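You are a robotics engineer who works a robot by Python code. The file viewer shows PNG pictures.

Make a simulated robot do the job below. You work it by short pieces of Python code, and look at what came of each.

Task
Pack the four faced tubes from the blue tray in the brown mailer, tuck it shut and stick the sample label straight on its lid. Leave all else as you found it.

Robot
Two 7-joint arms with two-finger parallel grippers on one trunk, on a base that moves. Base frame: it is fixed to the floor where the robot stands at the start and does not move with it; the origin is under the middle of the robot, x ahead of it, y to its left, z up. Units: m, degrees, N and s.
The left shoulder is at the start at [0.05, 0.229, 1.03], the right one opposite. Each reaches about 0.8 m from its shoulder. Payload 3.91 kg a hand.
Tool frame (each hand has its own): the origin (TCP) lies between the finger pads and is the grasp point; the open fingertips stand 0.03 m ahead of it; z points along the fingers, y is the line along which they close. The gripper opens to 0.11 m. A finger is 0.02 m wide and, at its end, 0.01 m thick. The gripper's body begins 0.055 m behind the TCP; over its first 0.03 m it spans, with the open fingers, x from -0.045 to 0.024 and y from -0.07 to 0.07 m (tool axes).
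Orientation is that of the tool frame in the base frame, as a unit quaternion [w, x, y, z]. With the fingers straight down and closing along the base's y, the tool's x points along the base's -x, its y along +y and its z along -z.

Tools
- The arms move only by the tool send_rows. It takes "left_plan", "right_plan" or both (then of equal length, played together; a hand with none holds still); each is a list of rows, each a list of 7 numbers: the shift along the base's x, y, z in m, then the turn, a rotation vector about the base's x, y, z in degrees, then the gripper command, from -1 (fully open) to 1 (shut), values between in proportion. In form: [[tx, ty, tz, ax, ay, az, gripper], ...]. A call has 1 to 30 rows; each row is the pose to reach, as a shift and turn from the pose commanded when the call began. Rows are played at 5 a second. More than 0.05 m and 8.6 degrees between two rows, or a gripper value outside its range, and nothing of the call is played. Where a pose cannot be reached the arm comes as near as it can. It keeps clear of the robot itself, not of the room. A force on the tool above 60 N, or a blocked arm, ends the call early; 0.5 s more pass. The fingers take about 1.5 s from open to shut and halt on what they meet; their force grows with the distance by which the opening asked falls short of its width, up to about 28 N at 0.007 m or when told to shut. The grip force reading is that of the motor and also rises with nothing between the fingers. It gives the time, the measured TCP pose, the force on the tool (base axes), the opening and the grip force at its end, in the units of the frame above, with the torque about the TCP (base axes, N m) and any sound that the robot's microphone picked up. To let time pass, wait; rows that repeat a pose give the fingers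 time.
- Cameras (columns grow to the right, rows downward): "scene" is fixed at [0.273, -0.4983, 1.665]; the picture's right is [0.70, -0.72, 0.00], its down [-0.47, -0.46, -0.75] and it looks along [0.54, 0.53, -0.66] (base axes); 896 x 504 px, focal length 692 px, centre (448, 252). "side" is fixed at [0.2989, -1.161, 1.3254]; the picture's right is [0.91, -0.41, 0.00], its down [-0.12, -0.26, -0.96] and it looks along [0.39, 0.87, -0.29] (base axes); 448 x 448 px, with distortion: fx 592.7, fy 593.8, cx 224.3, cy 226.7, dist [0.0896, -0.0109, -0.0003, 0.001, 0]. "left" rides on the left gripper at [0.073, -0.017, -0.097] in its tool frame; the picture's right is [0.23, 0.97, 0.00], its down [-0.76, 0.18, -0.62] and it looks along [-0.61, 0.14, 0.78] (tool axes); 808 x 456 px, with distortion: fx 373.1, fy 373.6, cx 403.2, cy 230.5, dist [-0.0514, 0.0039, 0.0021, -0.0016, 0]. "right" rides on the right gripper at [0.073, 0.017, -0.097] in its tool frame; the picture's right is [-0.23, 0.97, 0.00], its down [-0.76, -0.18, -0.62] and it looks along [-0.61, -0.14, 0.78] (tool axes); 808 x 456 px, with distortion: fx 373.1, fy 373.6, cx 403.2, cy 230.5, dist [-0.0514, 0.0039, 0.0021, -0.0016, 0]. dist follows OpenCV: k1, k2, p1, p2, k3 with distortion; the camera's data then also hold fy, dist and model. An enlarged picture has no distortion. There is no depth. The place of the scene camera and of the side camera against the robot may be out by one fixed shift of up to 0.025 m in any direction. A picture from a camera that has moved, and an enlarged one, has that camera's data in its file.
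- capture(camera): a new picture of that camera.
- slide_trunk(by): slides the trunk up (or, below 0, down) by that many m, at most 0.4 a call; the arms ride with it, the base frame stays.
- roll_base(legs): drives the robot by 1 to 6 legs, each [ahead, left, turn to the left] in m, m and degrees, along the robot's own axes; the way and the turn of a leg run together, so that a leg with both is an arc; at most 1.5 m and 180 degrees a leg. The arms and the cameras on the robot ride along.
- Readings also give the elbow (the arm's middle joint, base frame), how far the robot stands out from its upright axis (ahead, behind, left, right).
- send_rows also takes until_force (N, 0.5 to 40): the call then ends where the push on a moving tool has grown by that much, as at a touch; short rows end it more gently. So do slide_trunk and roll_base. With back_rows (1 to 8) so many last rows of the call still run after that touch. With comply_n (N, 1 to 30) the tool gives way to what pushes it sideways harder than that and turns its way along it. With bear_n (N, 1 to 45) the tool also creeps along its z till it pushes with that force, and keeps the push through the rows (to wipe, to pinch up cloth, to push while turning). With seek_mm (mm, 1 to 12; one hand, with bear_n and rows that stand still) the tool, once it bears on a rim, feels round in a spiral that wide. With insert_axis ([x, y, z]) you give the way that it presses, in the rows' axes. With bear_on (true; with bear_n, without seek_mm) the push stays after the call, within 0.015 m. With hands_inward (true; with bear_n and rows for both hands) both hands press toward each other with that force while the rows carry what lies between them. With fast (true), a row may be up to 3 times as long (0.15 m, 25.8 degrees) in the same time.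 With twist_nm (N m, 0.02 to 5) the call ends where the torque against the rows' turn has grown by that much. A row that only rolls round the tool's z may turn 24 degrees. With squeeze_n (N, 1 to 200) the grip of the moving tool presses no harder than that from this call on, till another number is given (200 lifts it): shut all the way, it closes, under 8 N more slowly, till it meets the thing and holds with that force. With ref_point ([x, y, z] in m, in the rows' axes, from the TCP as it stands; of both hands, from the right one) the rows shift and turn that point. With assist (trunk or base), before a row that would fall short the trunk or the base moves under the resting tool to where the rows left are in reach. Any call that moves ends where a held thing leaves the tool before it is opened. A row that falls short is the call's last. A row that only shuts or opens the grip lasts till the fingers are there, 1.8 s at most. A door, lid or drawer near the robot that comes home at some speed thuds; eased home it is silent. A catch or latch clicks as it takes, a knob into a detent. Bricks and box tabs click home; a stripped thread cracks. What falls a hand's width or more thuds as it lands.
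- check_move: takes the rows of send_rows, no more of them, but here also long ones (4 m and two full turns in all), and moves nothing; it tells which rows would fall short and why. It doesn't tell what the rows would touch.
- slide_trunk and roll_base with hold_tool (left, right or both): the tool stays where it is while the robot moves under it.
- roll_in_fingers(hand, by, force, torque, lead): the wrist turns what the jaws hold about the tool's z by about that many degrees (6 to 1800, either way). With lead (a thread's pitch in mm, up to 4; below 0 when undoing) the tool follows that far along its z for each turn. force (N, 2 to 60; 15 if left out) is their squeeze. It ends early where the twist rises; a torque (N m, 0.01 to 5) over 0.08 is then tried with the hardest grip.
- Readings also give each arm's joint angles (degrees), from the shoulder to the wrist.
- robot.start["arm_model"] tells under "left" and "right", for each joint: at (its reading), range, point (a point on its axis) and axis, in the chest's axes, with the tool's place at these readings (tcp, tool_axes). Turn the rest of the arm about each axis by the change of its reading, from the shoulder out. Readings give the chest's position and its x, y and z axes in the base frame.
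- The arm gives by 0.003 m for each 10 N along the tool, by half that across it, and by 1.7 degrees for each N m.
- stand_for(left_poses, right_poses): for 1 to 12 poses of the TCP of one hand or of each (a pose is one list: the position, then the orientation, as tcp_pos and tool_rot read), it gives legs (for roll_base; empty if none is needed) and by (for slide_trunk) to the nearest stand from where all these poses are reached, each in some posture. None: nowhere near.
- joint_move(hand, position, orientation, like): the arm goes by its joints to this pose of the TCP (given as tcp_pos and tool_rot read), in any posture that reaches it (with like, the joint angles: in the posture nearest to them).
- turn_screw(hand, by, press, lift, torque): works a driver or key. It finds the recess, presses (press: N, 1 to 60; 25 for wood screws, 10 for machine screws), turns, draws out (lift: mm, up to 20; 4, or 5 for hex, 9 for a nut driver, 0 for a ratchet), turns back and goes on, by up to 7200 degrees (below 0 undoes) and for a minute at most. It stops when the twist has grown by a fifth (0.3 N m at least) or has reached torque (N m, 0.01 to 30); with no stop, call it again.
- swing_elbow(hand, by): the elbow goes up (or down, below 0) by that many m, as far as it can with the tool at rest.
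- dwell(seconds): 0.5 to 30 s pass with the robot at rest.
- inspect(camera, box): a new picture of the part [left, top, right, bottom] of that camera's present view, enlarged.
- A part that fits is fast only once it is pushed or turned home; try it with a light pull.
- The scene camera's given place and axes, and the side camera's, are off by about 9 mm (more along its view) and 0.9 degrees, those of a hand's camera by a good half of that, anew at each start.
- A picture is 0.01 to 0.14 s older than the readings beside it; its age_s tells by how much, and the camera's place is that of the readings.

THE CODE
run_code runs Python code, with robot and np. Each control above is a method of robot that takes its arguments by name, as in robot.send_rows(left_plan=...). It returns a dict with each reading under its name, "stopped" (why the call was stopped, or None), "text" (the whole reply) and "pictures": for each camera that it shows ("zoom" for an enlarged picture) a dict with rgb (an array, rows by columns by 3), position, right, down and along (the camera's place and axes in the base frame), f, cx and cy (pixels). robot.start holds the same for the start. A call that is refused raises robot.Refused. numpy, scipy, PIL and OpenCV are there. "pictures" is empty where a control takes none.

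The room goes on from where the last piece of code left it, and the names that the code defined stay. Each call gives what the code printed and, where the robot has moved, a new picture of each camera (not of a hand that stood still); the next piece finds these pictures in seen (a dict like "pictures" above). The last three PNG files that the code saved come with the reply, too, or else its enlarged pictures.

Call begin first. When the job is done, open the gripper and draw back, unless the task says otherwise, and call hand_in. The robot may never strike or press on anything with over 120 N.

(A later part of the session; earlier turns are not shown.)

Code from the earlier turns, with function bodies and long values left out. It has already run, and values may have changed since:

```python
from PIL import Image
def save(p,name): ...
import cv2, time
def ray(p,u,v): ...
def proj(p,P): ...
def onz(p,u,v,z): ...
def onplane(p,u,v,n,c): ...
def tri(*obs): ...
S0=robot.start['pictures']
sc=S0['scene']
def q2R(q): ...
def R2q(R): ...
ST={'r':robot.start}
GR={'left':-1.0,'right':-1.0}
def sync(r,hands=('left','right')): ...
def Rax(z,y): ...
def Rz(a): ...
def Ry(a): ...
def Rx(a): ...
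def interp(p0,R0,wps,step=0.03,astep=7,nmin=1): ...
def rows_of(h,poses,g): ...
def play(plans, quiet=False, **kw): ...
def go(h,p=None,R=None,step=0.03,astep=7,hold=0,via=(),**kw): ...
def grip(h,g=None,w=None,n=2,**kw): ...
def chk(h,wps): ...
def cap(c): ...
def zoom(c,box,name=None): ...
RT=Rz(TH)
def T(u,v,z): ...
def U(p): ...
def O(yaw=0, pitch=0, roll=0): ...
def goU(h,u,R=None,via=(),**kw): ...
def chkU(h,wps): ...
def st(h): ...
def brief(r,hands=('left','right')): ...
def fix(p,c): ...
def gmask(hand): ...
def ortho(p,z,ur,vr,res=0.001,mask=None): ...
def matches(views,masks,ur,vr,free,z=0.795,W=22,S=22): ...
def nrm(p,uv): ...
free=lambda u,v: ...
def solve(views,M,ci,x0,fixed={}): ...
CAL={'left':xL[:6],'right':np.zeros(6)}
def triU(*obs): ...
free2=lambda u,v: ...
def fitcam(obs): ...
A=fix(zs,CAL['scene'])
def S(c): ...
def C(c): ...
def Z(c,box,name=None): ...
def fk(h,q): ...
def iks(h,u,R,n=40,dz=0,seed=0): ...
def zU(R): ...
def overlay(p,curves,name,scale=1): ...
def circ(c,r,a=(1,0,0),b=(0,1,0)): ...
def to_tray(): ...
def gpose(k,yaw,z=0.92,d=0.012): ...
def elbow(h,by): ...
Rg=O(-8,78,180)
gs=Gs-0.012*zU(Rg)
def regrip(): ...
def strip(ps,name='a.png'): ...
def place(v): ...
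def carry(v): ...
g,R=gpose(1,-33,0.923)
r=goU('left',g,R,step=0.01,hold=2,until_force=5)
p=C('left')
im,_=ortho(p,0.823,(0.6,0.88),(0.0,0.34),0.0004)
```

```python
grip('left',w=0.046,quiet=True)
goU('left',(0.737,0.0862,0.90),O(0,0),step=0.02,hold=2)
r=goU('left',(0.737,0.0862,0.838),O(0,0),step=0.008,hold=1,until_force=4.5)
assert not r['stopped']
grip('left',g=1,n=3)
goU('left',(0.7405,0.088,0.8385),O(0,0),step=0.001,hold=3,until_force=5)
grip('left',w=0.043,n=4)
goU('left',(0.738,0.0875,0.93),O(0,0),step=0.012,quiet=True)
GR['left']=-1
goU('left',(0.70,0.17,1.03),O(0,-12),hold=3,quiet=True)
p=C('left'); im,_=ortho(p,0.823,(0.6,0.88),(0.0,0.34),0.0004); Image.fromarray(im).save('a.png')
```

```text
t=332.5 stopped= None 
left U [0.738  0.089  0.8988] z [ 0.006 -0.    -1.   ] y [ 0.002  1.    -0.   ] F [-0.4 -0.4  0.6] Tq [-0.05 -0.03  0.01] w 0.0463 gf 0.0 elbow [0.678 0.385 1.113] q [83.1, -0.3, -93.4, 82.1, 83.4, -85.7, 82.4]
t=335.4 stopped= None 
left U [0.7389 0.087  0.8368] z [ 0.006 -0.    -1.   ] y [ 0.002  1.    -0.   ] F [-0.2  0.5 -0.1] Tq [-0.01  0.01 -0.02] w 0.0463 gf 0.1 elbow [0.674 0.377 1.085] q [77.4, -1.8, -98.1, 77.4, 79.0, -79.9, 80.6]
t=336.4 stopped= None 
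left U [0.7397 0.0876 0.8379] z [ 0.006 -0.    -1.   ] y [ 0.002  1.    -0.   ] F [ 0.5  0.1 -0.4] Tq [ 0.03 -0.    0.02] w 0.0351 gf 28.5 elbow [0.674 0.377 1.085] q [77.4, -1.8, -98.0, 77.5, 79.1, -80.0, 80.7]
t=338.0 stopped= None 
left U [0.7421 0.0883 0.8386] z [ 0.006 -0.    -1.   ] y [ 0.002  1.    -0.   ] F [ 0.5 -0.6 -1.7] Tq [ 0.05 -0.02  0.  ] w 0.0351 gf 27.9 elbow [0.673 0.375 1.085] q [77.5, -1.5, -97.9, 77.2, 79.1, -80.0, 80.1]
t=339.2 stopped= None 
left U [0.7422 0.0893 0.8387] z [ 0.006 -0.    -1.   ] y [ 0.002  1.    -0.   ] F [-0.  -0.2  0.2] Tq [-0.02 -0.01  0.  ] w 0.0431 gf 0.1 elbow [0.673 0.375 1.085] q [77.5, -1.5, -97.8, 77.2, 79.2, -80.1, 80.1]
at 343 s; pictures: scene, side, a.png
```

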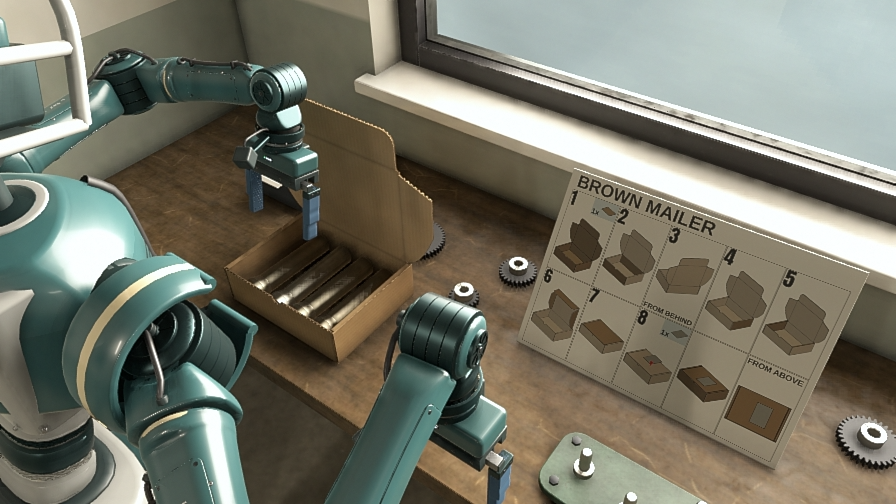

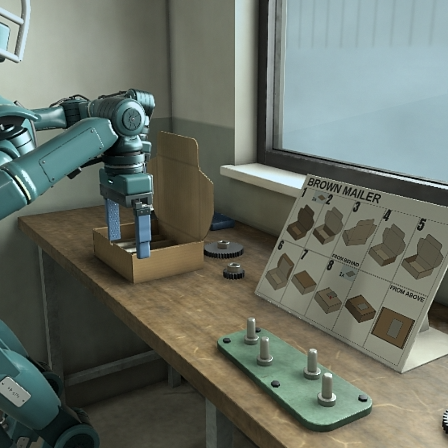

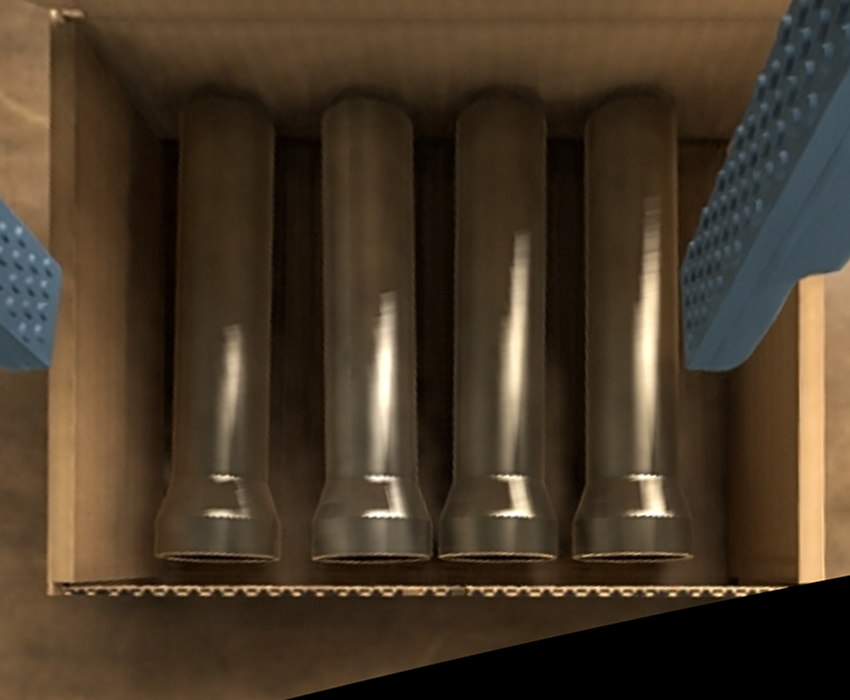

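```python
def planeimg(p,o,a,b,w,h,res):
    # image whose pixel (x,y) is the point o+a*x*res+b*y*res (table frame)
    X,Y=np.meshgrid(np.arange(w),np.arange(h))
    P=RT.apply(np.array(o)+np.outer(X.ravel()*res,a)+np.outer(Y.ravel()*res,b))
    px=proj(p,P).astype(np.float32).reshape(h,w,2)
    return cv2.remap(p['rgb'],px[...,0],px[...,1],cv2.INTER_CUBIC)
goU('left',(0.70,0.19,1.17),O(0,15),hold=3); pa=C('left')
goU('left',(0.68,0.30,1.10),O(-20,25),hold=3); pb=C('left')
goU('left',(0.68,0.42,1.06),O(-40,30),hold=3); pc=C('left')
for p,n in [(pa,'a'),(pb,'b'),(A,'c')]:
    Image.fromarray(planeimg(p,(0.834,0.37,1.16),(0,-1,0),(0,0,-1),820,620,0.0005)).save(n+'.png')
```

```text
t=344.6 stopped= None 
left U [0.7002 0.1904 1.1709] z [ 0.257  0.004 -0.966] y [0.    1.    0.005] F [-0.1 -0.5 -0.5] Tq [ 0.    0.   -0.01] w 0.1095 gf 0.1 elbow [0.637 0.48  1.286] q [116.3, 18.3, -79.2, 104.4, 104.1, -101.1, 88.1]
t=346.3 stopped= None 
left U [0.6774 0.2994 1.0986] z [ 0.398 -0.145 -0.906] y [ 0.341  0.94  -0.001] F [-0.1 -0.4 -0.2] Tq [-0.01  0.01 -0.05] w 0.1095 gf 0.1 elbow [0.58  0.619 1.218] q [106.2, 48.2, -78.0, 134.8, 91.5, -89.7, 67.6]
t=348.0 stopped= None 
left U [0.6817 0.4197 1.0585] z [ 0.385 -0.321 -0.865] y [ 0.641  0.768 -0.   ] F [ 0.1 -0.  -0.4] Tq [0. 0. 0.] w 0.1095 gf 0.0 elbow [0.423 0.711 1.155] q [93.2, 83.4, -75.6, 137.2, 95.5, -72.5, 15.5]
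at 348 s; pictures: scene, left, side, a.png, b.png, c.png
```

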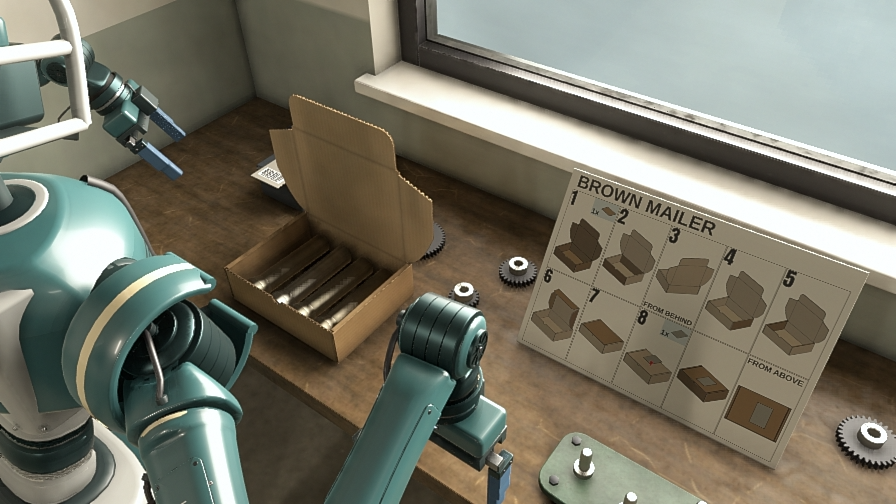

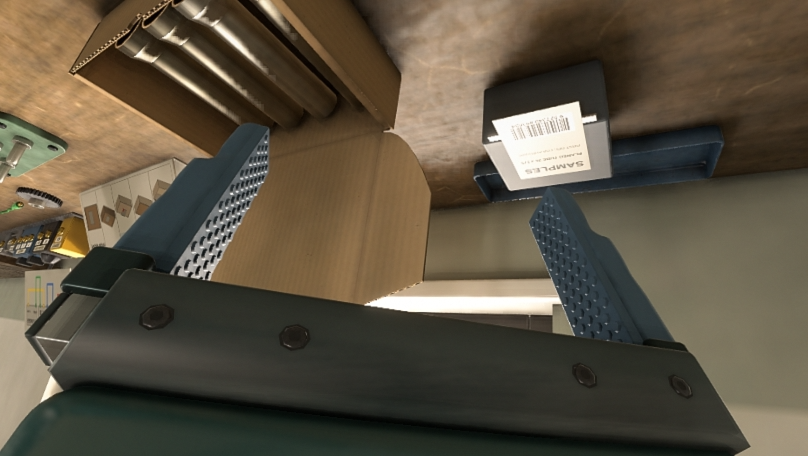

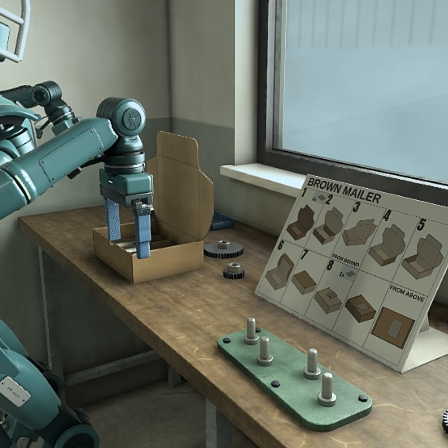

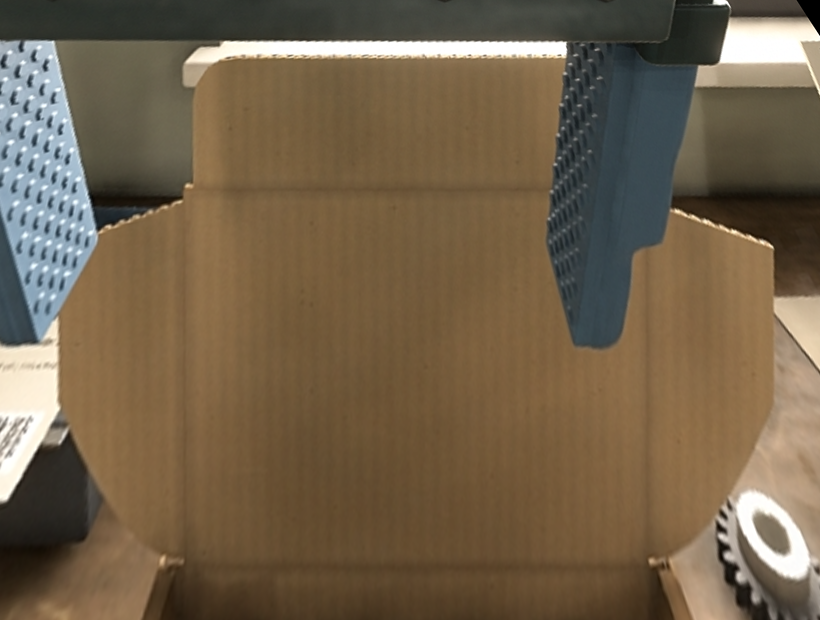

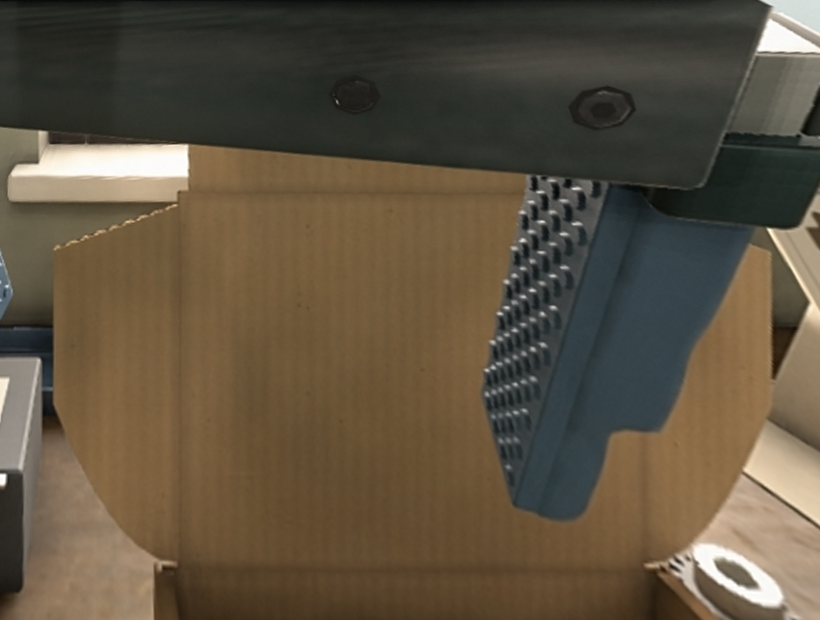

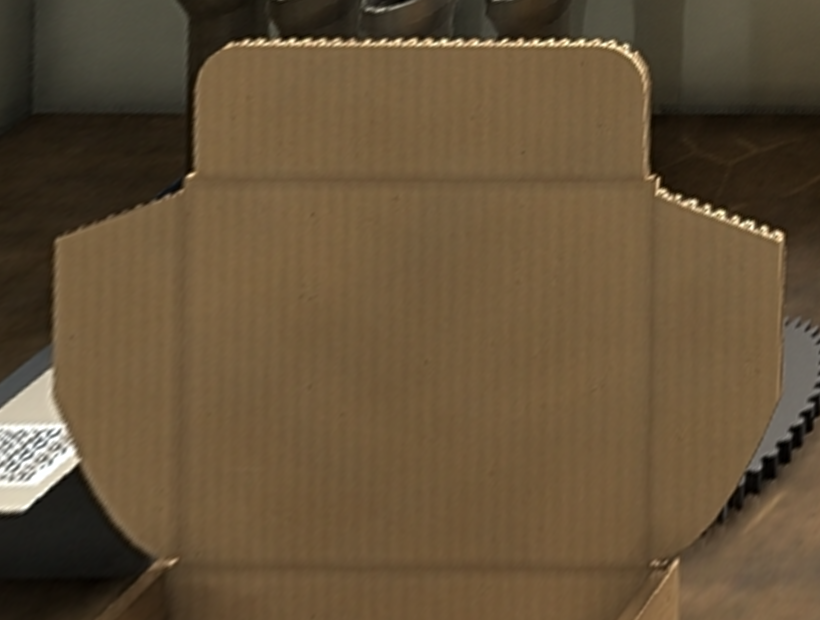

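```python
sc1=fix(sc,CAL['scene']); sd1=fix(S0['side'],CAL['side'])
print('sheet',triU((sc1,519,342),(sd1,255,293)),triU((sc1,574,168),(sd1,308,174)))
def flap_pose(side,ang,r=0.05,z=1.0,cu=0.8365,cv=None,pitch=55):
    s=1 if side=='left' else -1
    if cv is None: cv=0.2795 if s>0 else 0.0465
    a=np.radians(ang)
    return np.array([cu-r*np.sin(a),cv+s*r*np.cos(a),z]),O(s*(ang-90),pitch)
chkU('left',[((0.80,0.44,1.06),O(-80,50))]+[flap_pose('left',0,0.11,1.04)]+[flap_pose('left',a) for a in (0,30,60,90,110,130)])
```

```text
sheet (array([ 0.8437, -0.1843,  0.8084]), [0.0004, 0.0004]) (array([ 0.999 , -0.1746,  1.0657]), [0.0012, 0.0012])
every row is in reach
at 348 s; pictures: scene, side
```

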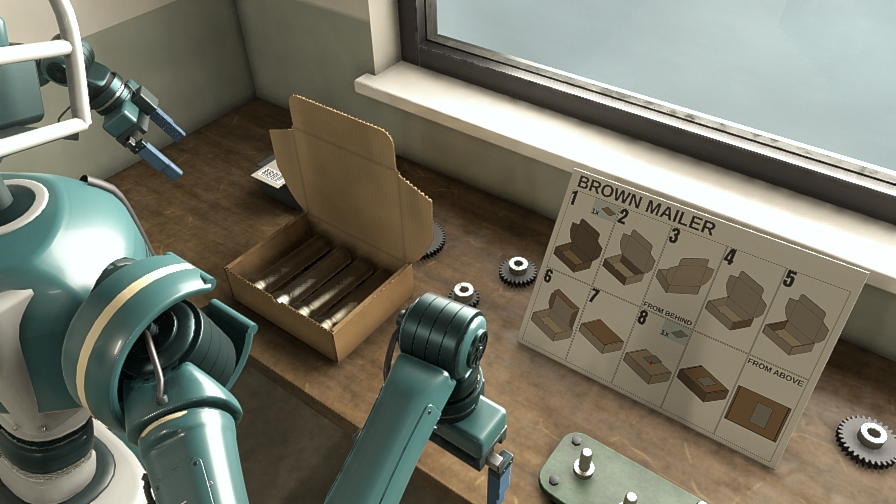

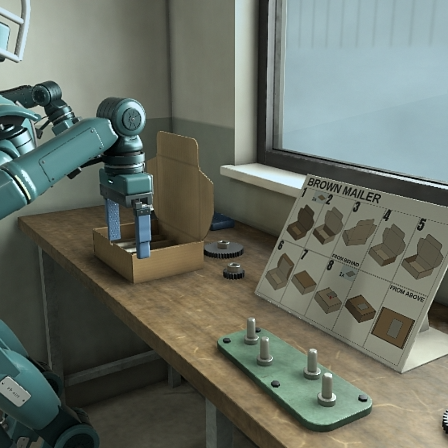

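```python
grip('left',w=0.035,quiet=True)
goU('left',*flap_pose('left',0,0.11,1.04),via=[((0.80,0.44,1.06),O(-80,50))],step=0.02,hold=3)
p=C('left')
overlay(p,[[(0.8365,0.3415,0.958),(0.8365,0.3415,1.036),(0.8365,0.2795,1.058),(0.8365,0.2795,0.877)]],'a.png',2)
```

```text
t=352.5 stopped= None 
left U [0.8361 0.3892 1.0388] z [-0.001 -0.819 -0.574] y [ 1.    -0.001  0.001] F [1.3 0.  0.4] Tq [ 0.04 -0.02  0.  ] w 0.0353 gf 0.0 elbow [0.557 0.651 1.127] q [82.2, 56.3, -78.7, 81.7, 136.2, -72.7, -72.0]
at 353 s; pictures: scene, left, side, a.png
```

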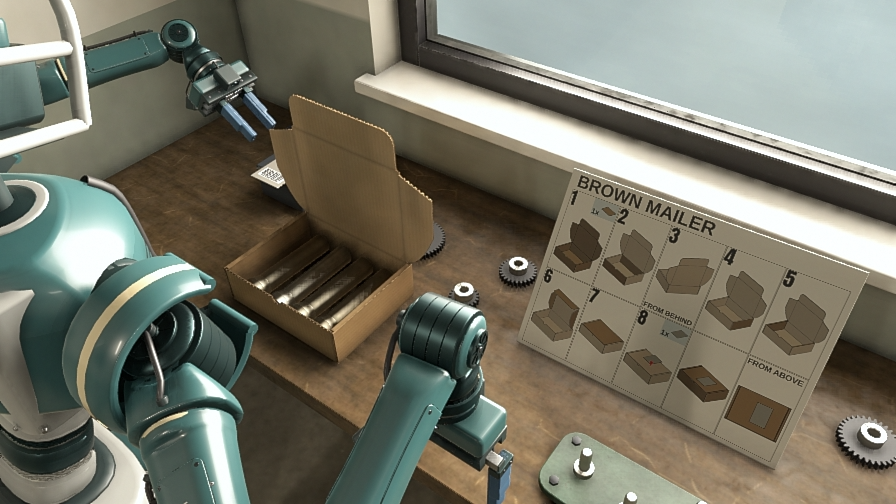

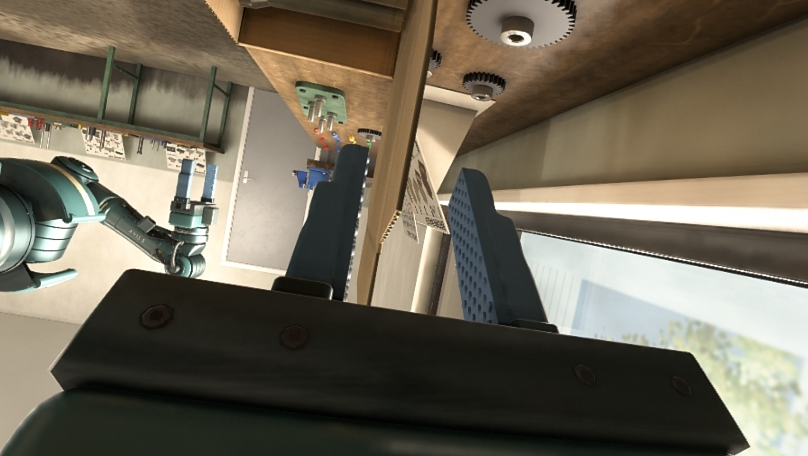

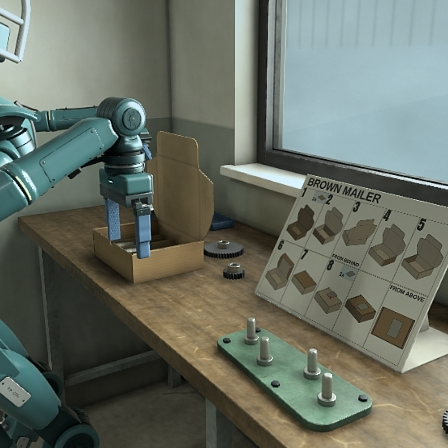

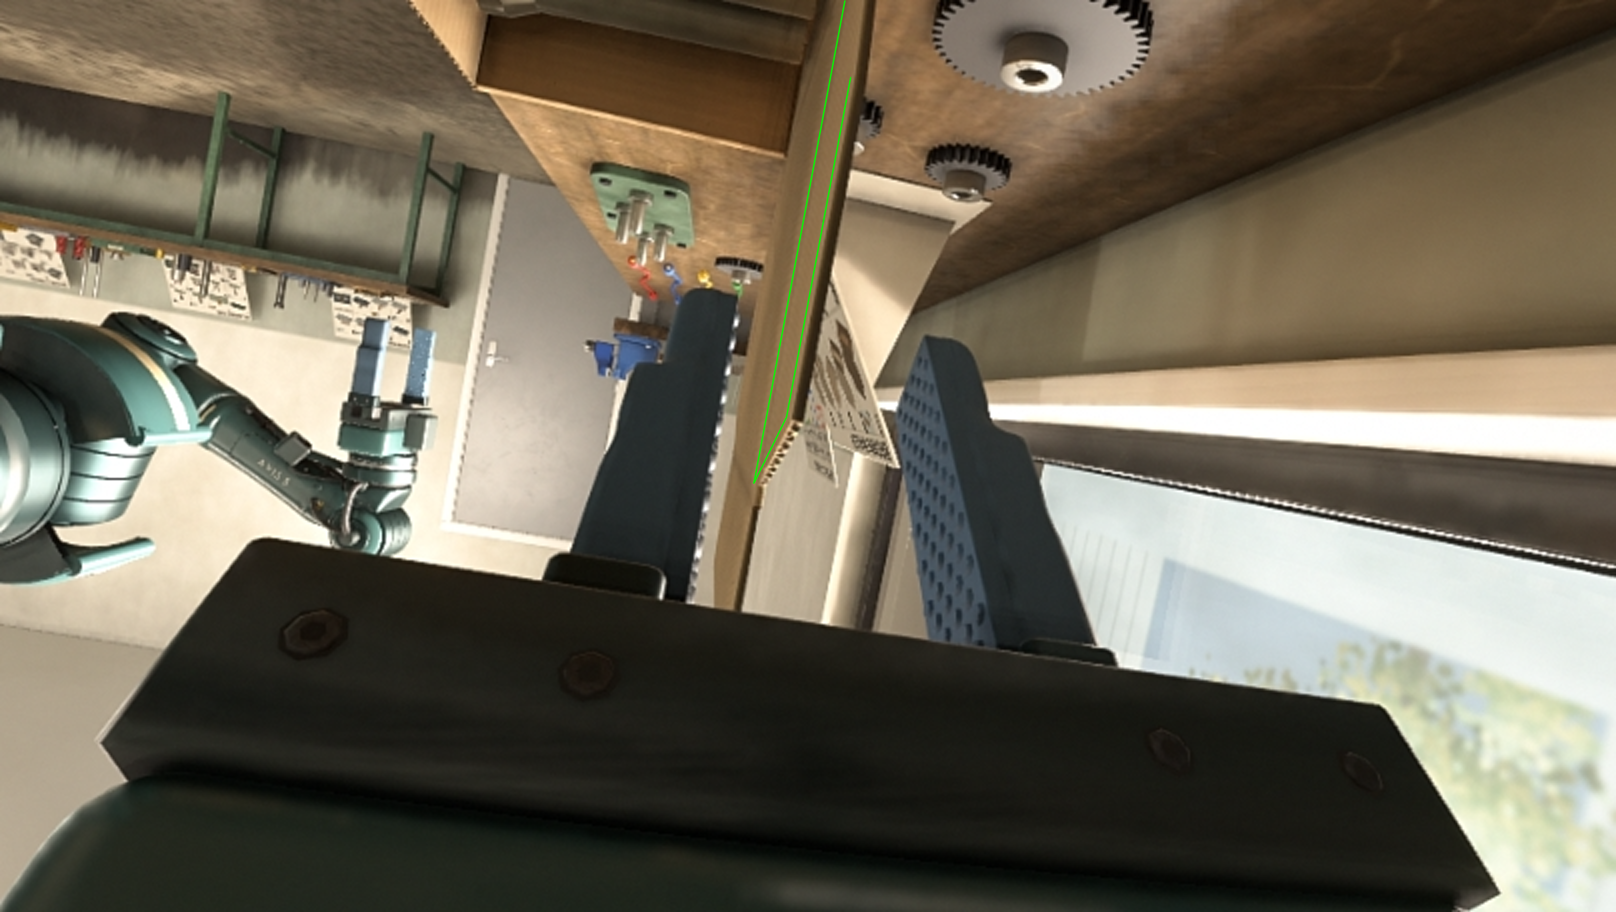

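```python
CU=0.838
goU('left',*flap_pose('left',0,cu=CU),step=0.012,hold=2,until_force=5)
grip('left',w=0.006,n=4)
def arc(side,a0,a1,da=4,hold=2,**kw):
    n=int(np.ceil(abs(a1-a0)/da)); ps=[]
    for a in np.linspace(a0,a1,n+1)[1:]:
        u,R=flap_pose(side,a,cu=CU,**kw); ps.append((T(*u),R))
    return play({side:ps+[ps[-1]]*hold})
arc('left',0,25,hold=4)
arc('left',25,50,hold=4)
zoom('scene',[200,70,460,330],'a.png')
```

```text
t=356.0 stopped= None 
left U [0.8389 0.3299 1.0017] z [ 0.002 -0.819 -0.574] y [1.    0.001 0.003] F [-1.   0.8  0.4] Tq [-0.04  0.02 -0.01] w 0.0353 gf 0.1 elbow [0.574 0.63  1.107] q [77.8, 50.9, -79.3, 85.0, 132.1, -63.8, -69.1]
t=357.3 stopped= None 
left U [0.8389 0.33   1.0017] z [ 0.002 -0.819 -0.574] y [1.    0.001 0.003] F [ 0.5  1.  -0.2] Tq [0.01 0.02 0.  ] w 0.0065 gf 0.1 elbow [0.574 0.63  1.107] q [77.8, 50.9, -79.3, 85.0, 132.1, -63.8, -69.1]
t=360.0 stopped= None 
left U [0.8169 0.3261 1.0003] z [ 0.346 -0.742 -0.575] y [ 0.906  0.423 -0.001] F [-0.4  0.9 -0.4] Tq [ 0.01  0.04 -0.14] w 0.0066 gf 2.8 elbow [0.528 0.669 1.131] q [82.7, 62.2, -88.5, 108.5, 112.1, -36.2, -33.5]
t=362.7 stopped= stopped in row 11 (left hand): the held thing left the tool; the commanded pose is now the measured one stopped in row 11 (left hand): the held thing left the tool; the commanded pose is now the measured one
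left U [0.8011 0.3123 1.0022] z [ 0.628 -0.53  -0.571] y [0.645 0.764 0.   ] F [-0.3  0.7 -0.9] Tq [-0.04 -0.   -0.07] w 0.0066 gf 1.9 elbow [0.529 0.668 1.14 ] q [87.0, 62.7, -94.7, 125.7, 52.2, -36.4, 40.6]
at 363 s; pictures: scene, left, side, a.png
```

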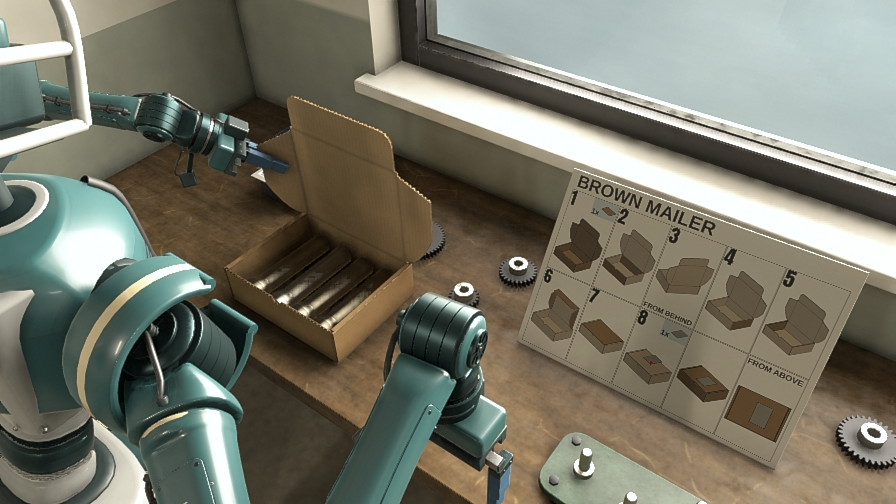

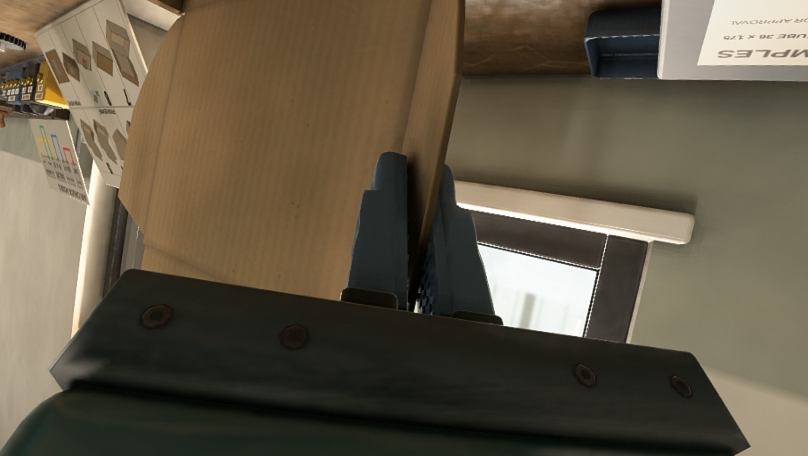

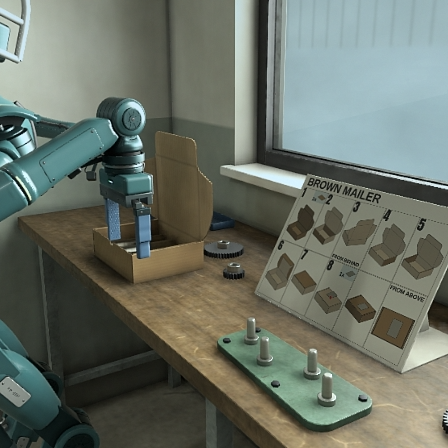

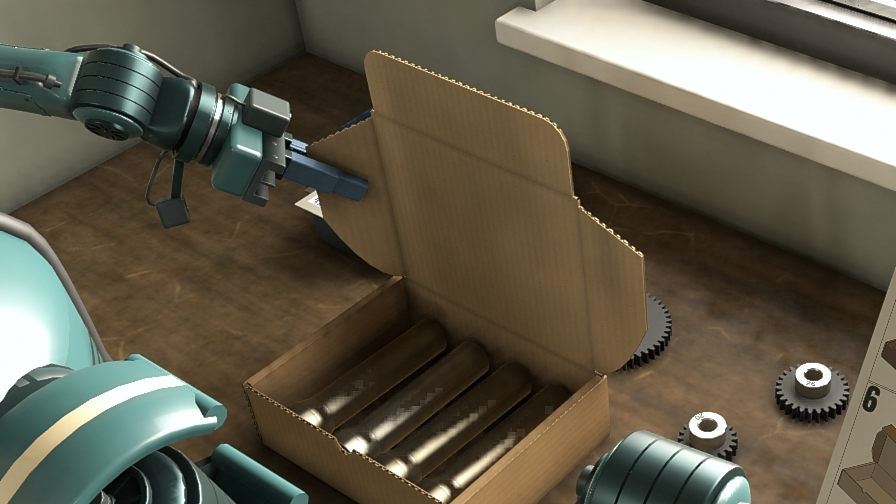

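```python
arc('left',50,85,hold=3)
def cur_ang(side):
    z=zU(q2R(ST['r'][side+'_tool_rot'])); s=1 if side=='left' else -1
    return np.degrees(np.arctan2(z[0],-s*z[1]))
arc('left',cur_ang('left'),118,hold=3)
print(cur_ang('left'))
zoom('scene',[200,70,460,330],'a.png')
```

```text
t=365.1 stopped= None 
left U [0.7875 0.2852 1.0006] z [ 0.818 -0.072 -0.571] y [ 0.087  0.996 -0.001] F [1.1 2.  0. ] Tq [ 0.03 -0.02 -0.04] w 0.0057 gf 1.0 elbow [0.605 0.6   1.11 ] q [80.8, 42.7, -89.2, 132.2, 26.5, -85.3, 86.1]
t=367.6 stopped= None 
left U [0.7948 0.2553 1.0003] z [ 0.725  0.386 -0.571] y [-0.472  0.882 -0.003] F [-0.4  3.5 -0.3] Tq [-0.02  0.03 -0.01] w 0.006 gf 1.9 elbow [0.673 0.483 1.135] q [87.1, 18.2, -94.9, 114.7, 36.8, -115.0, 115.0]
118.05390879298298
at 368 s; pictures: scene, left, side, a.png
```

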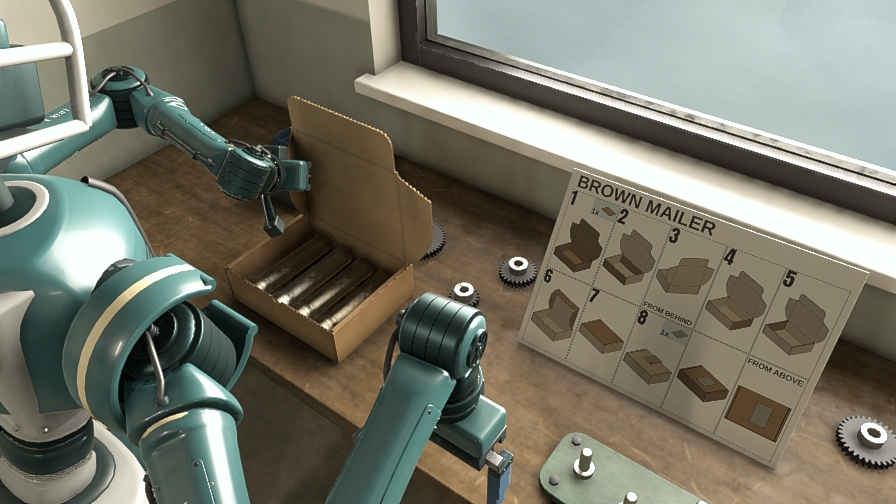

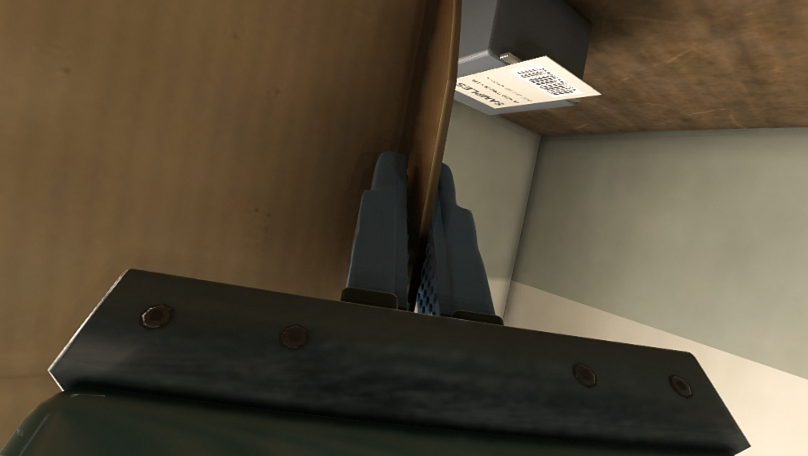

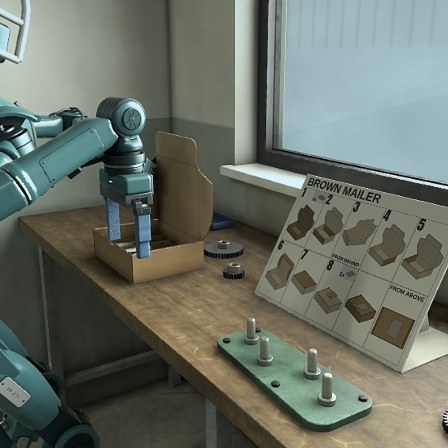

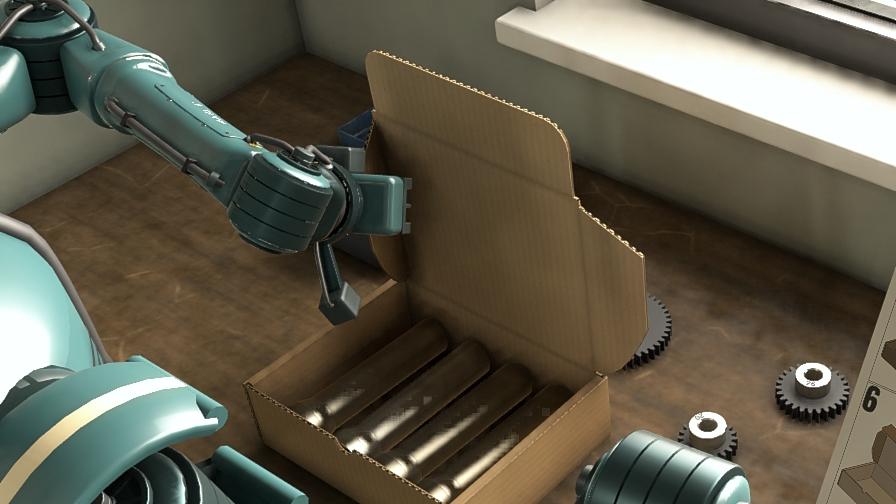

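```python
arc('left',118,104,hold=1)
GR['left']=1-2*0.06/0.11
arc('left',104,85,da=3,hold=3)
goU('left',*flap_pose('left',85,0.12,1.04,cu=CU),step=0.015,hold=3)
def flap_angle(p,uv,side,z=1.036,cu=None):
    X=U(onz(p,*uv,z)); return X
p=C('left')
def flapline(side,ang,cu=0.838):
    s=1 if side=='left' else -1; cv=0.2795 if s>0 else 0.0465; a=np.radians(ang)
    e=lambda r,z:(cu-r*np.sin(a),cv+s*r*np.cos(a),z)
    return [e(0.062,0.958),e(0.062,1.036)]
overlay(p,[flapline('left',a) for a in (60,70,80,90,100)],'a.png',1)
zoom('scene',[200,70,460,330],'b.png')
```

```text
t=369.5 stopped= None 
left U [0.7897 0.2679 0.9986] z [ 0.795  0.199 -0.573] y [-0.243  0.97   0.001] F [-0.9  0.4  0.7] Tq [0.02 0.04 0.01] w 0.0058 gf 0.4 elbow [0.656 0.523 1.156] q [91.4, 26.5, -100.4, 123.7, 34.4, -102.0, 109.7]
t=371.6 stopped= None 
left U [0.7864 0.2854 0.9988] z [ 0.817 -0.065 -0.572] y [0.081 0.997 0.002] F [-0.5  0.7  0.5] Tq [-0.01  0.    0.03] w 0.0602 gf 0.0 elbow [0.615 0.592 1.165] q [93.2, 40.7, -103.7, 131.7, 28.3, -81.2, 96.2]
  off target left 0.0139 0.4
t=373.2 stopped= None left hand out of reach, approached as far as the arm can: row 6 (row 6: joint 4 at its end (1 is at the shoulder); short by 0.015 m and 0.0 degrees)
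left U [0.7292 0.2883 1.0313] z [ 0.817 -0.065 -0.572] y [0.081 0.997 0.002] F [-1.   0.6 -0.6] Tq [-0.01  0.03  0.  ] w 0.0602 gf 0.1 elbow [0.613 0.595 1.182] q [98.0, 41.9, -101.2, 143.8, 34.4, -90.6, 100.3]
at 373 s; pictures: scene, left, side, a.png, b.png
```

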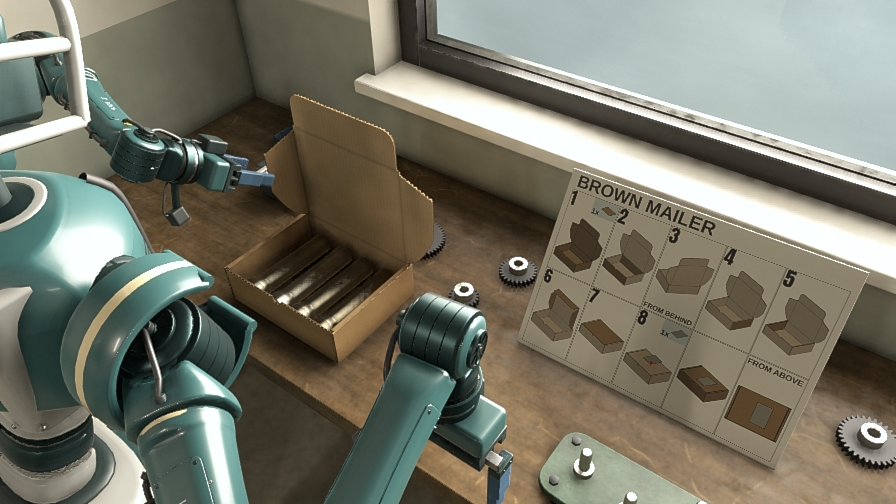

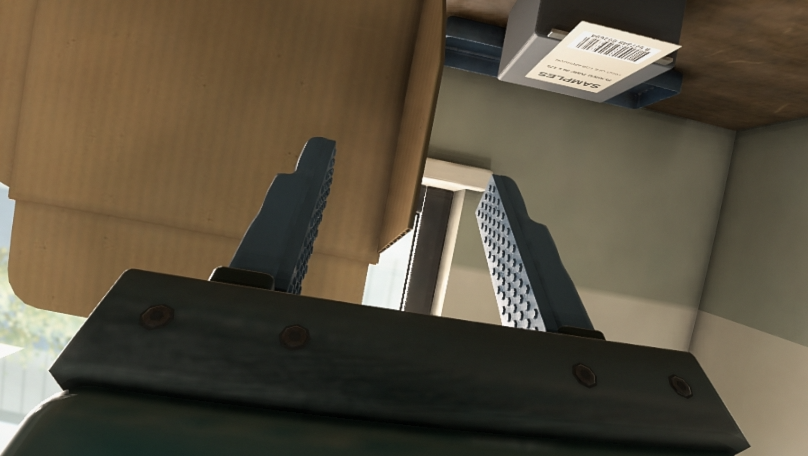

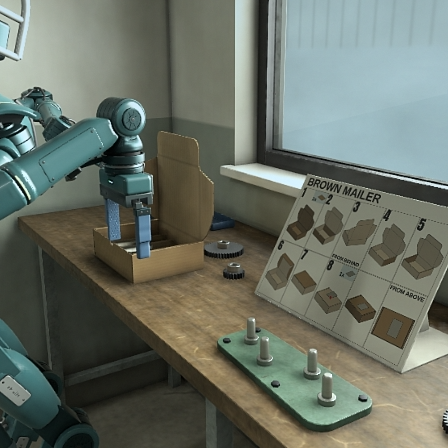

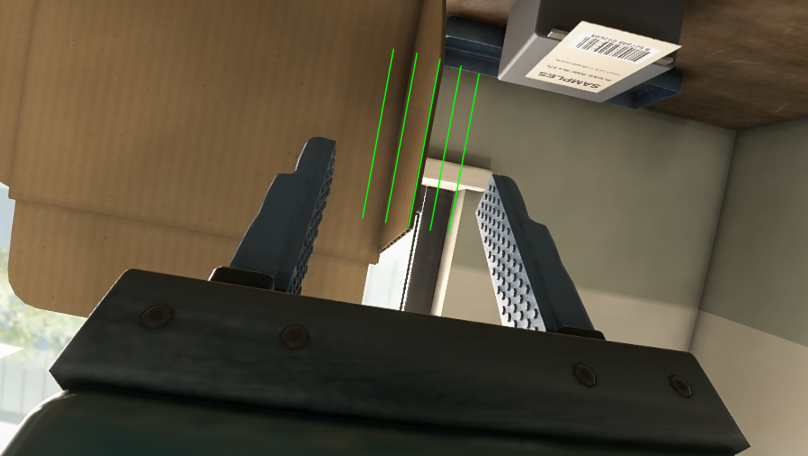

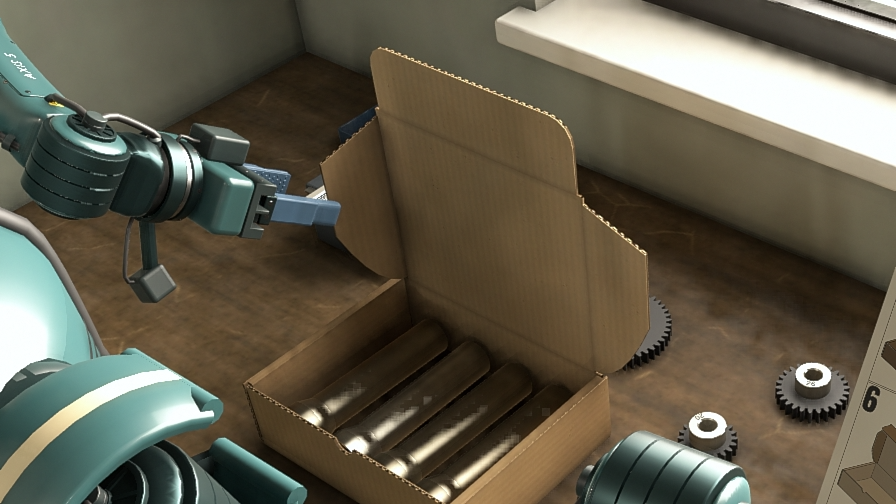

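```python
goU('left',(0.73,0.42,1.10),O(-20,30),step=0.02)
chkU('right',[((0.65,-0.18,1.1),O(30,20)),((0.78,-0.11,1.07),O(75,45)),flap_pose('right',0,0.11,1.04)]+[flap_pose('right',a) for a in (0,30,60,90,110,123)])
```

```text
t=375.2 stopped= None 
left U [0.7311 0.4212 1.0998] z [ 0.464 -0.181 -0.867] y [ 0.348  0.937 -0.009] F [0.2 0.6 0.5] Tq [0.06 0.03 0.  ] w 0.0602 gf 0.1 elbow [0.471 0.695 1.195] q [111.2, 72.8, -88.9, 129.0, 90.9, -78.2, 37.6]
right hand would fall short: row 2, 3, 4, 5, 6 (row 2: joint 7 at its end (1 is at the shoulder); short by 0.15 m and 51.0 degrees; another posture of the arm reaches the last pose; with assist the robot looks for a place from which the rows are in reach)
at 375 s; pictures: scene, left, side
```

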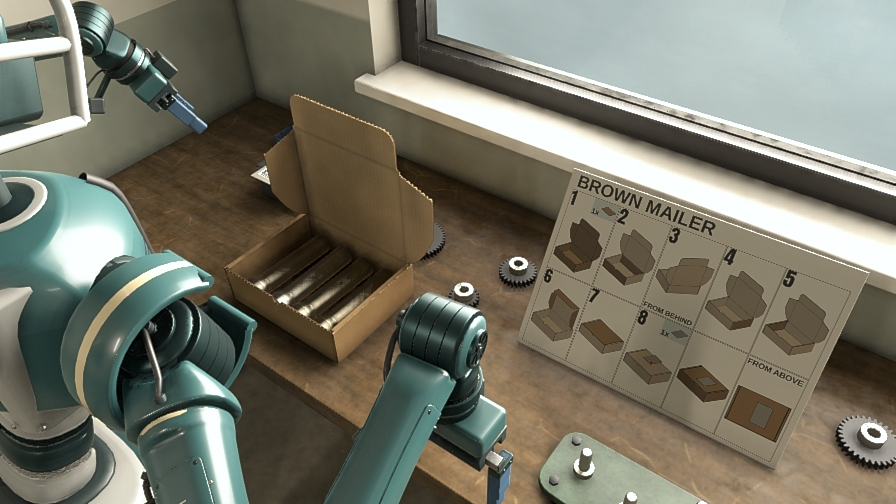

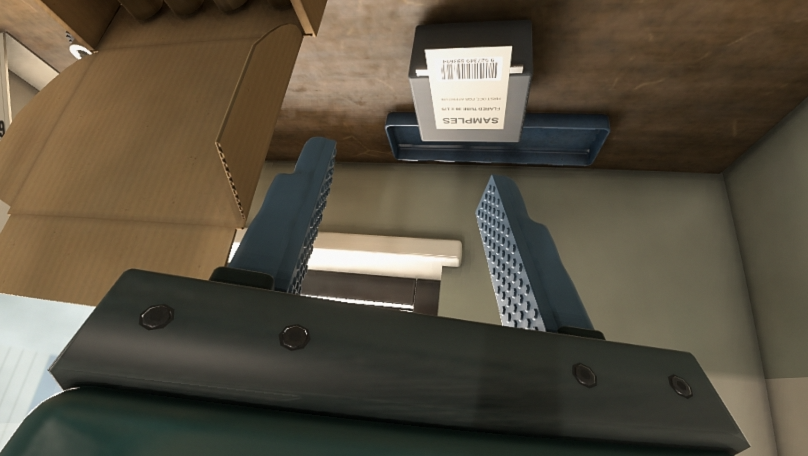

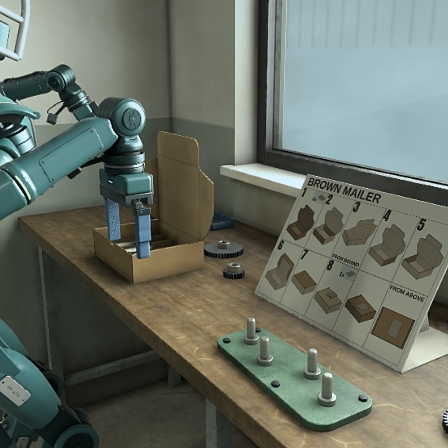

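```python
for u,R in [((0.68,-0.12,1.12),O(30,25)),flap_pose('right',0),flap_pose('right',60),flap_pose('right',122)]:
    print(u)
    for e,q in iks('right',u,R,n=30):
        if e[2]>1.05 and e[1]<-0.05: print('  ',e.round(2),q.round(0))
```

```text
(0.68, -0.12, 1.12)
   [ 0.34 -0.23  1.41] [ 11. 146.  -8. 130. -31.  40. 162.]
   [ 0.34 -0.26  1.38] [ 13. 139.  -5. 130. -41.  45. 171.]
   [ 0.34 -0.26  1.38] [ 13. 138.  -5. 130. -41.  45. 172.]
   [ 0.34 -0.26  1.38] [ 13. 138.  -5. 130. -42.  45. 172.]
   [ 0.34 -0.26  1.38] [ 13. 138.  -5. 130. -42.  45. 172.]
   [ 0.34 -0.26  1.38] [ 13. 138.  -5. 130. -42.  45. 172.]
   [ 0.36 -0.32  1.31] [ 13. 120.   4. 130. 121. -59.   7.]
   [ 0.39 -0.35  1.24] [  4. 105.  20. 130. 111. -74.  15.]
   [ 0.39 -0.36  1.23] [  2. 103.  23. 130. 110. -76.  15.]
   [ 0.42 -0.36  1.18] [-49.  96.  79. 130. 105. -86.  19.]
   [ 0.43 -0.36  1.17] [  97.   84.  -66.  130.  -77.   89. -160.]
   [ 0.43 -0.36  1.16] [  81.   82.  -49.  130.  -78.   92. -160.]
   [ 0.45 -0.36  1.13] [ 59.  77. -24. 130.  99. -98.  21.]
   [ 0.46 -0.35  1.12] [  55.   74.  -18.  130.   98. -101.   22.]
   [ 0.49 -0.34  1.08] [  49.   65.   -8.  130.   94. -111.   23.]
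   [ 0.49 -0.34  1.08] [  49.   65.   -8.  130.  -86.  111. -157.]
   [ 0.49 -0.33  1.07] [  48.   63.   -6.  130.  -87.  113. -157.]
   [ 0.5  -0.33  1.07] [  48.   62.   -6.  130.  -87.  114. -157.]
[ 0.8365 -0.0035  1.    ]
   [ 0.59 -0.25  1.25] [-61. 138.  34.  85.   5.  54.  75.]
   [ 0.59 -0.26  1.25] [-62. 137.  36.  85.   3.  54.  76.]
   [ 0.59 -0.26  1.25] [ 118.   43. -144.   85.    3.   54.   77.]
   [ 0.59 -0.26  1.24] [-64. 136.  39.  85.  -0.  54.  79.]
   [ 0.58 -0.28  1.22] [ 111.   48. -131.   85.  -10.   54.   85.]
   [ 0.57 -0.29  1.16] [  93.   54. -102.   85.  -32.   59.  100.]
   [ 0.57 -0.3   1.12] [ 80.  54. -84.  85. -44.  64. 107.]
   [ 0.57 -0.29  1.11] [ 76.  54. -77.  85. -48.  66. 109.]
   [ 0.57 -0.29  1.08] [ 68.  52. -65.  85. -55.  70. 113.]
[0.7932 0.0215 1.    ]
   [ 0.56 -0.22  1.34] [-41. 146.  19. 131.  -4. -29. 132.]
   [ 0.55 -0.28  1.28] [-50. 131.  33. 131.  17. -31. 100.]
   [ 0.55 -0.29  1.26] [-54. 128.  38. 131.  21. -33.  93.]
   [ 0.54 -0.3   1.23] [ 119.   56. -134.  131.   27.  -35.   83.]
   [ 0.53 -0.32  1.18] [ 101.   62. -112.  131.   35.  -41.   67.]
   [ 0.53 -0.32  1.17] [  97.   63. -108.  131.   36.  -42.   65.]
   [ 0.53 -0.32  1.15] [ 90.  64. -99. 131.  37. -45.  60.]
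   [ 0.52 -0.32  1.11] [  71.   64.  -79.  131. -140.   50. -128.]
   [ 0.52 -0.32  1.1 ] [  67.   63.  -74.  131. -140.   51. -130.]
   [ 0.52 -0.32  1.08] [  62.   62.  -68.  131. -139.   53. -133.]
[0.7941 0.073  1.    ]
   [ 0.67 -0.13  1.2 ] [ 101.   18. -109.  115. -130.  107.  -52.]
   [ 0.67 -0.13  1.2 ] [ 100.   18. -108.  115.   49. -108.  127.]
   [ 0.67 -0.13  1.19] [  99.   18. -107.  115.   49. -109.  127.]
   [ 0.67 -0.14  1.19] [  97.   19. -106.  115. -133.  110.  -54.]
at 375 s; pictures: none, as the robot has not moved
```

```python
def jm(h,u,R,like=None):
    kw={} if like is None else {'like':like}
    r=robot.joint_move(hand=h,position=[float(x) for x in T(*u)],orientation=R2q(R),**kw); sync(r,[h]); brief(r,[h]); return r
goU('right',(0.56,-0.30,1.13),O(0,0),step=0.02)
jm('right',(0.66,-0.25,1.15),O(15,25),like=[100,90,-70,125,103,-85,10])
chkU('right',[((0.70,-0.16,1.1),O(40,30)),((0.78,-0.11,1.07),O(75,45)),flap_pose('right',0,0.11,1.04)]+[flap_pose('right',a) for a in (0,30,60,90,110,123)])
```

```text
t=376.9 stopped= None 
right U [ 0.5592 -0.3025  1.1327] z [ 0.  0. -1.] y [-0.002  1.     0.   ] F [-0.8 -1.  -0.5] Tq [-0.04  0.04  0.02] w 0.1098 gf 0.0 elbow [ 0.299 -0.356  1.186] q [77.9, 108.3, -46.9, 117.5, -70.6, 115.6, -164.6]
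t=383.1 stopped= None 
right U [ 0.6594 -0.2497  1.1504] z [ 0.41   0.115 -0.905] y [-0.263  0.965  0.004] F [ 0.5 -0.3 -1.1] Tq [ 0.02 -0.03 -0.01] w 0.1098 gf 0.0 elbow [ 0.348 -0.365  1.159] q [92.4, 98.2, -56.4, 118.5, 104.4, -96.6, 9.3]
every row is in reach
at 383 s; pictures: scene, right, side
```

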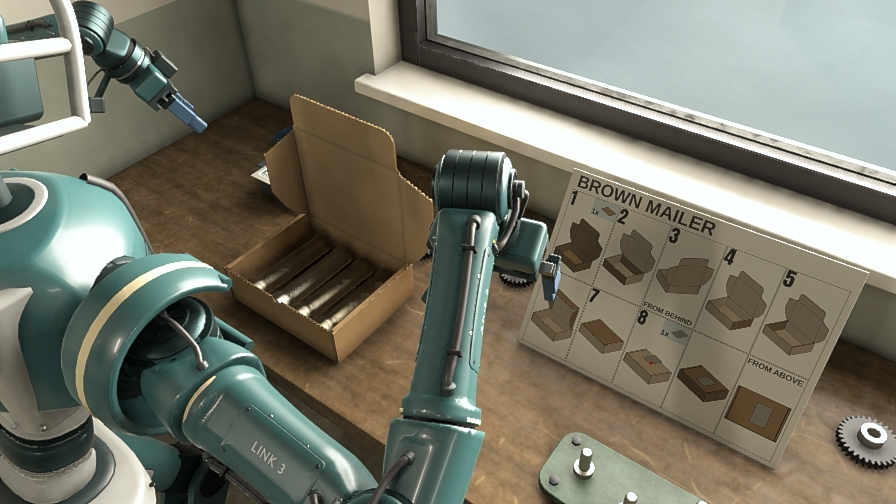

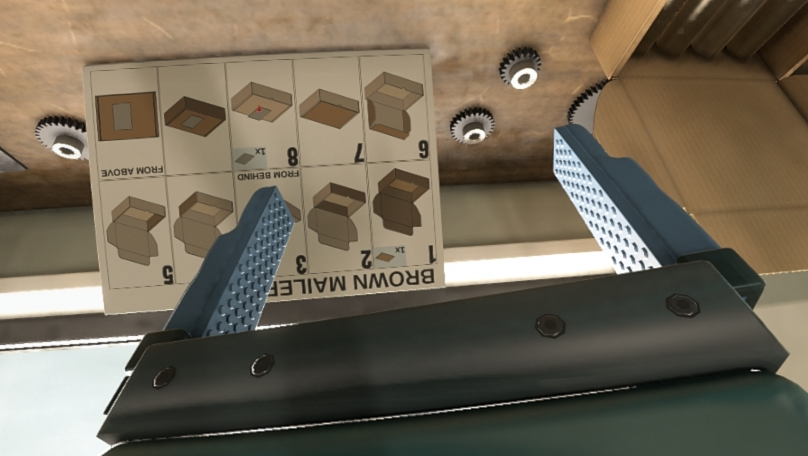

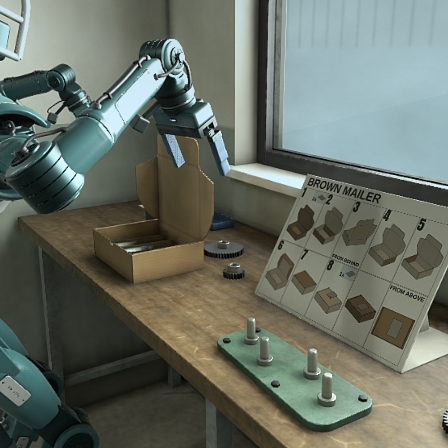

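```python
zsheet=Z('right',[80,50,300,185])
Image.fromarray(zsheet['rgb'][::-1,::-1]).save('b.png')
grip('right',w=0.035,quiet=True)
goU('right',*flap_pose('right',0,0.11,1.04,cu=CU),via=[((0.70,-0.16,1.1),O(40,30)),((0.78,-0.11,1.07),O(75,45))],step=0.02,hold=3)
p=C('right')
overlay(p,[[(0.838,-0.0155,0.958),(0.838,-0.0155,1.036),(0.838,0.0465,1.058),(0.838,0.0465,0.877)]],'a.png',1.5)
```

```text
t=388.8 stopped= None 
right U [ 0.8383 -0.0646  1.0396] z [ 0.006  0.818 -0.576] y [-1.     0.003 -0.006] F [ 0.8  1.  -0.4] Tq [-0.01 -0.03  0.03] w 0.0347 gf 0.1 elbow [ 0.551 -0.305  1.109] q [73.5, 57.3, -65.6, 80.3, 130.5, -78.2, -70.7]
at 389 s; pictures: scene, right, side, b.png, a.png
```

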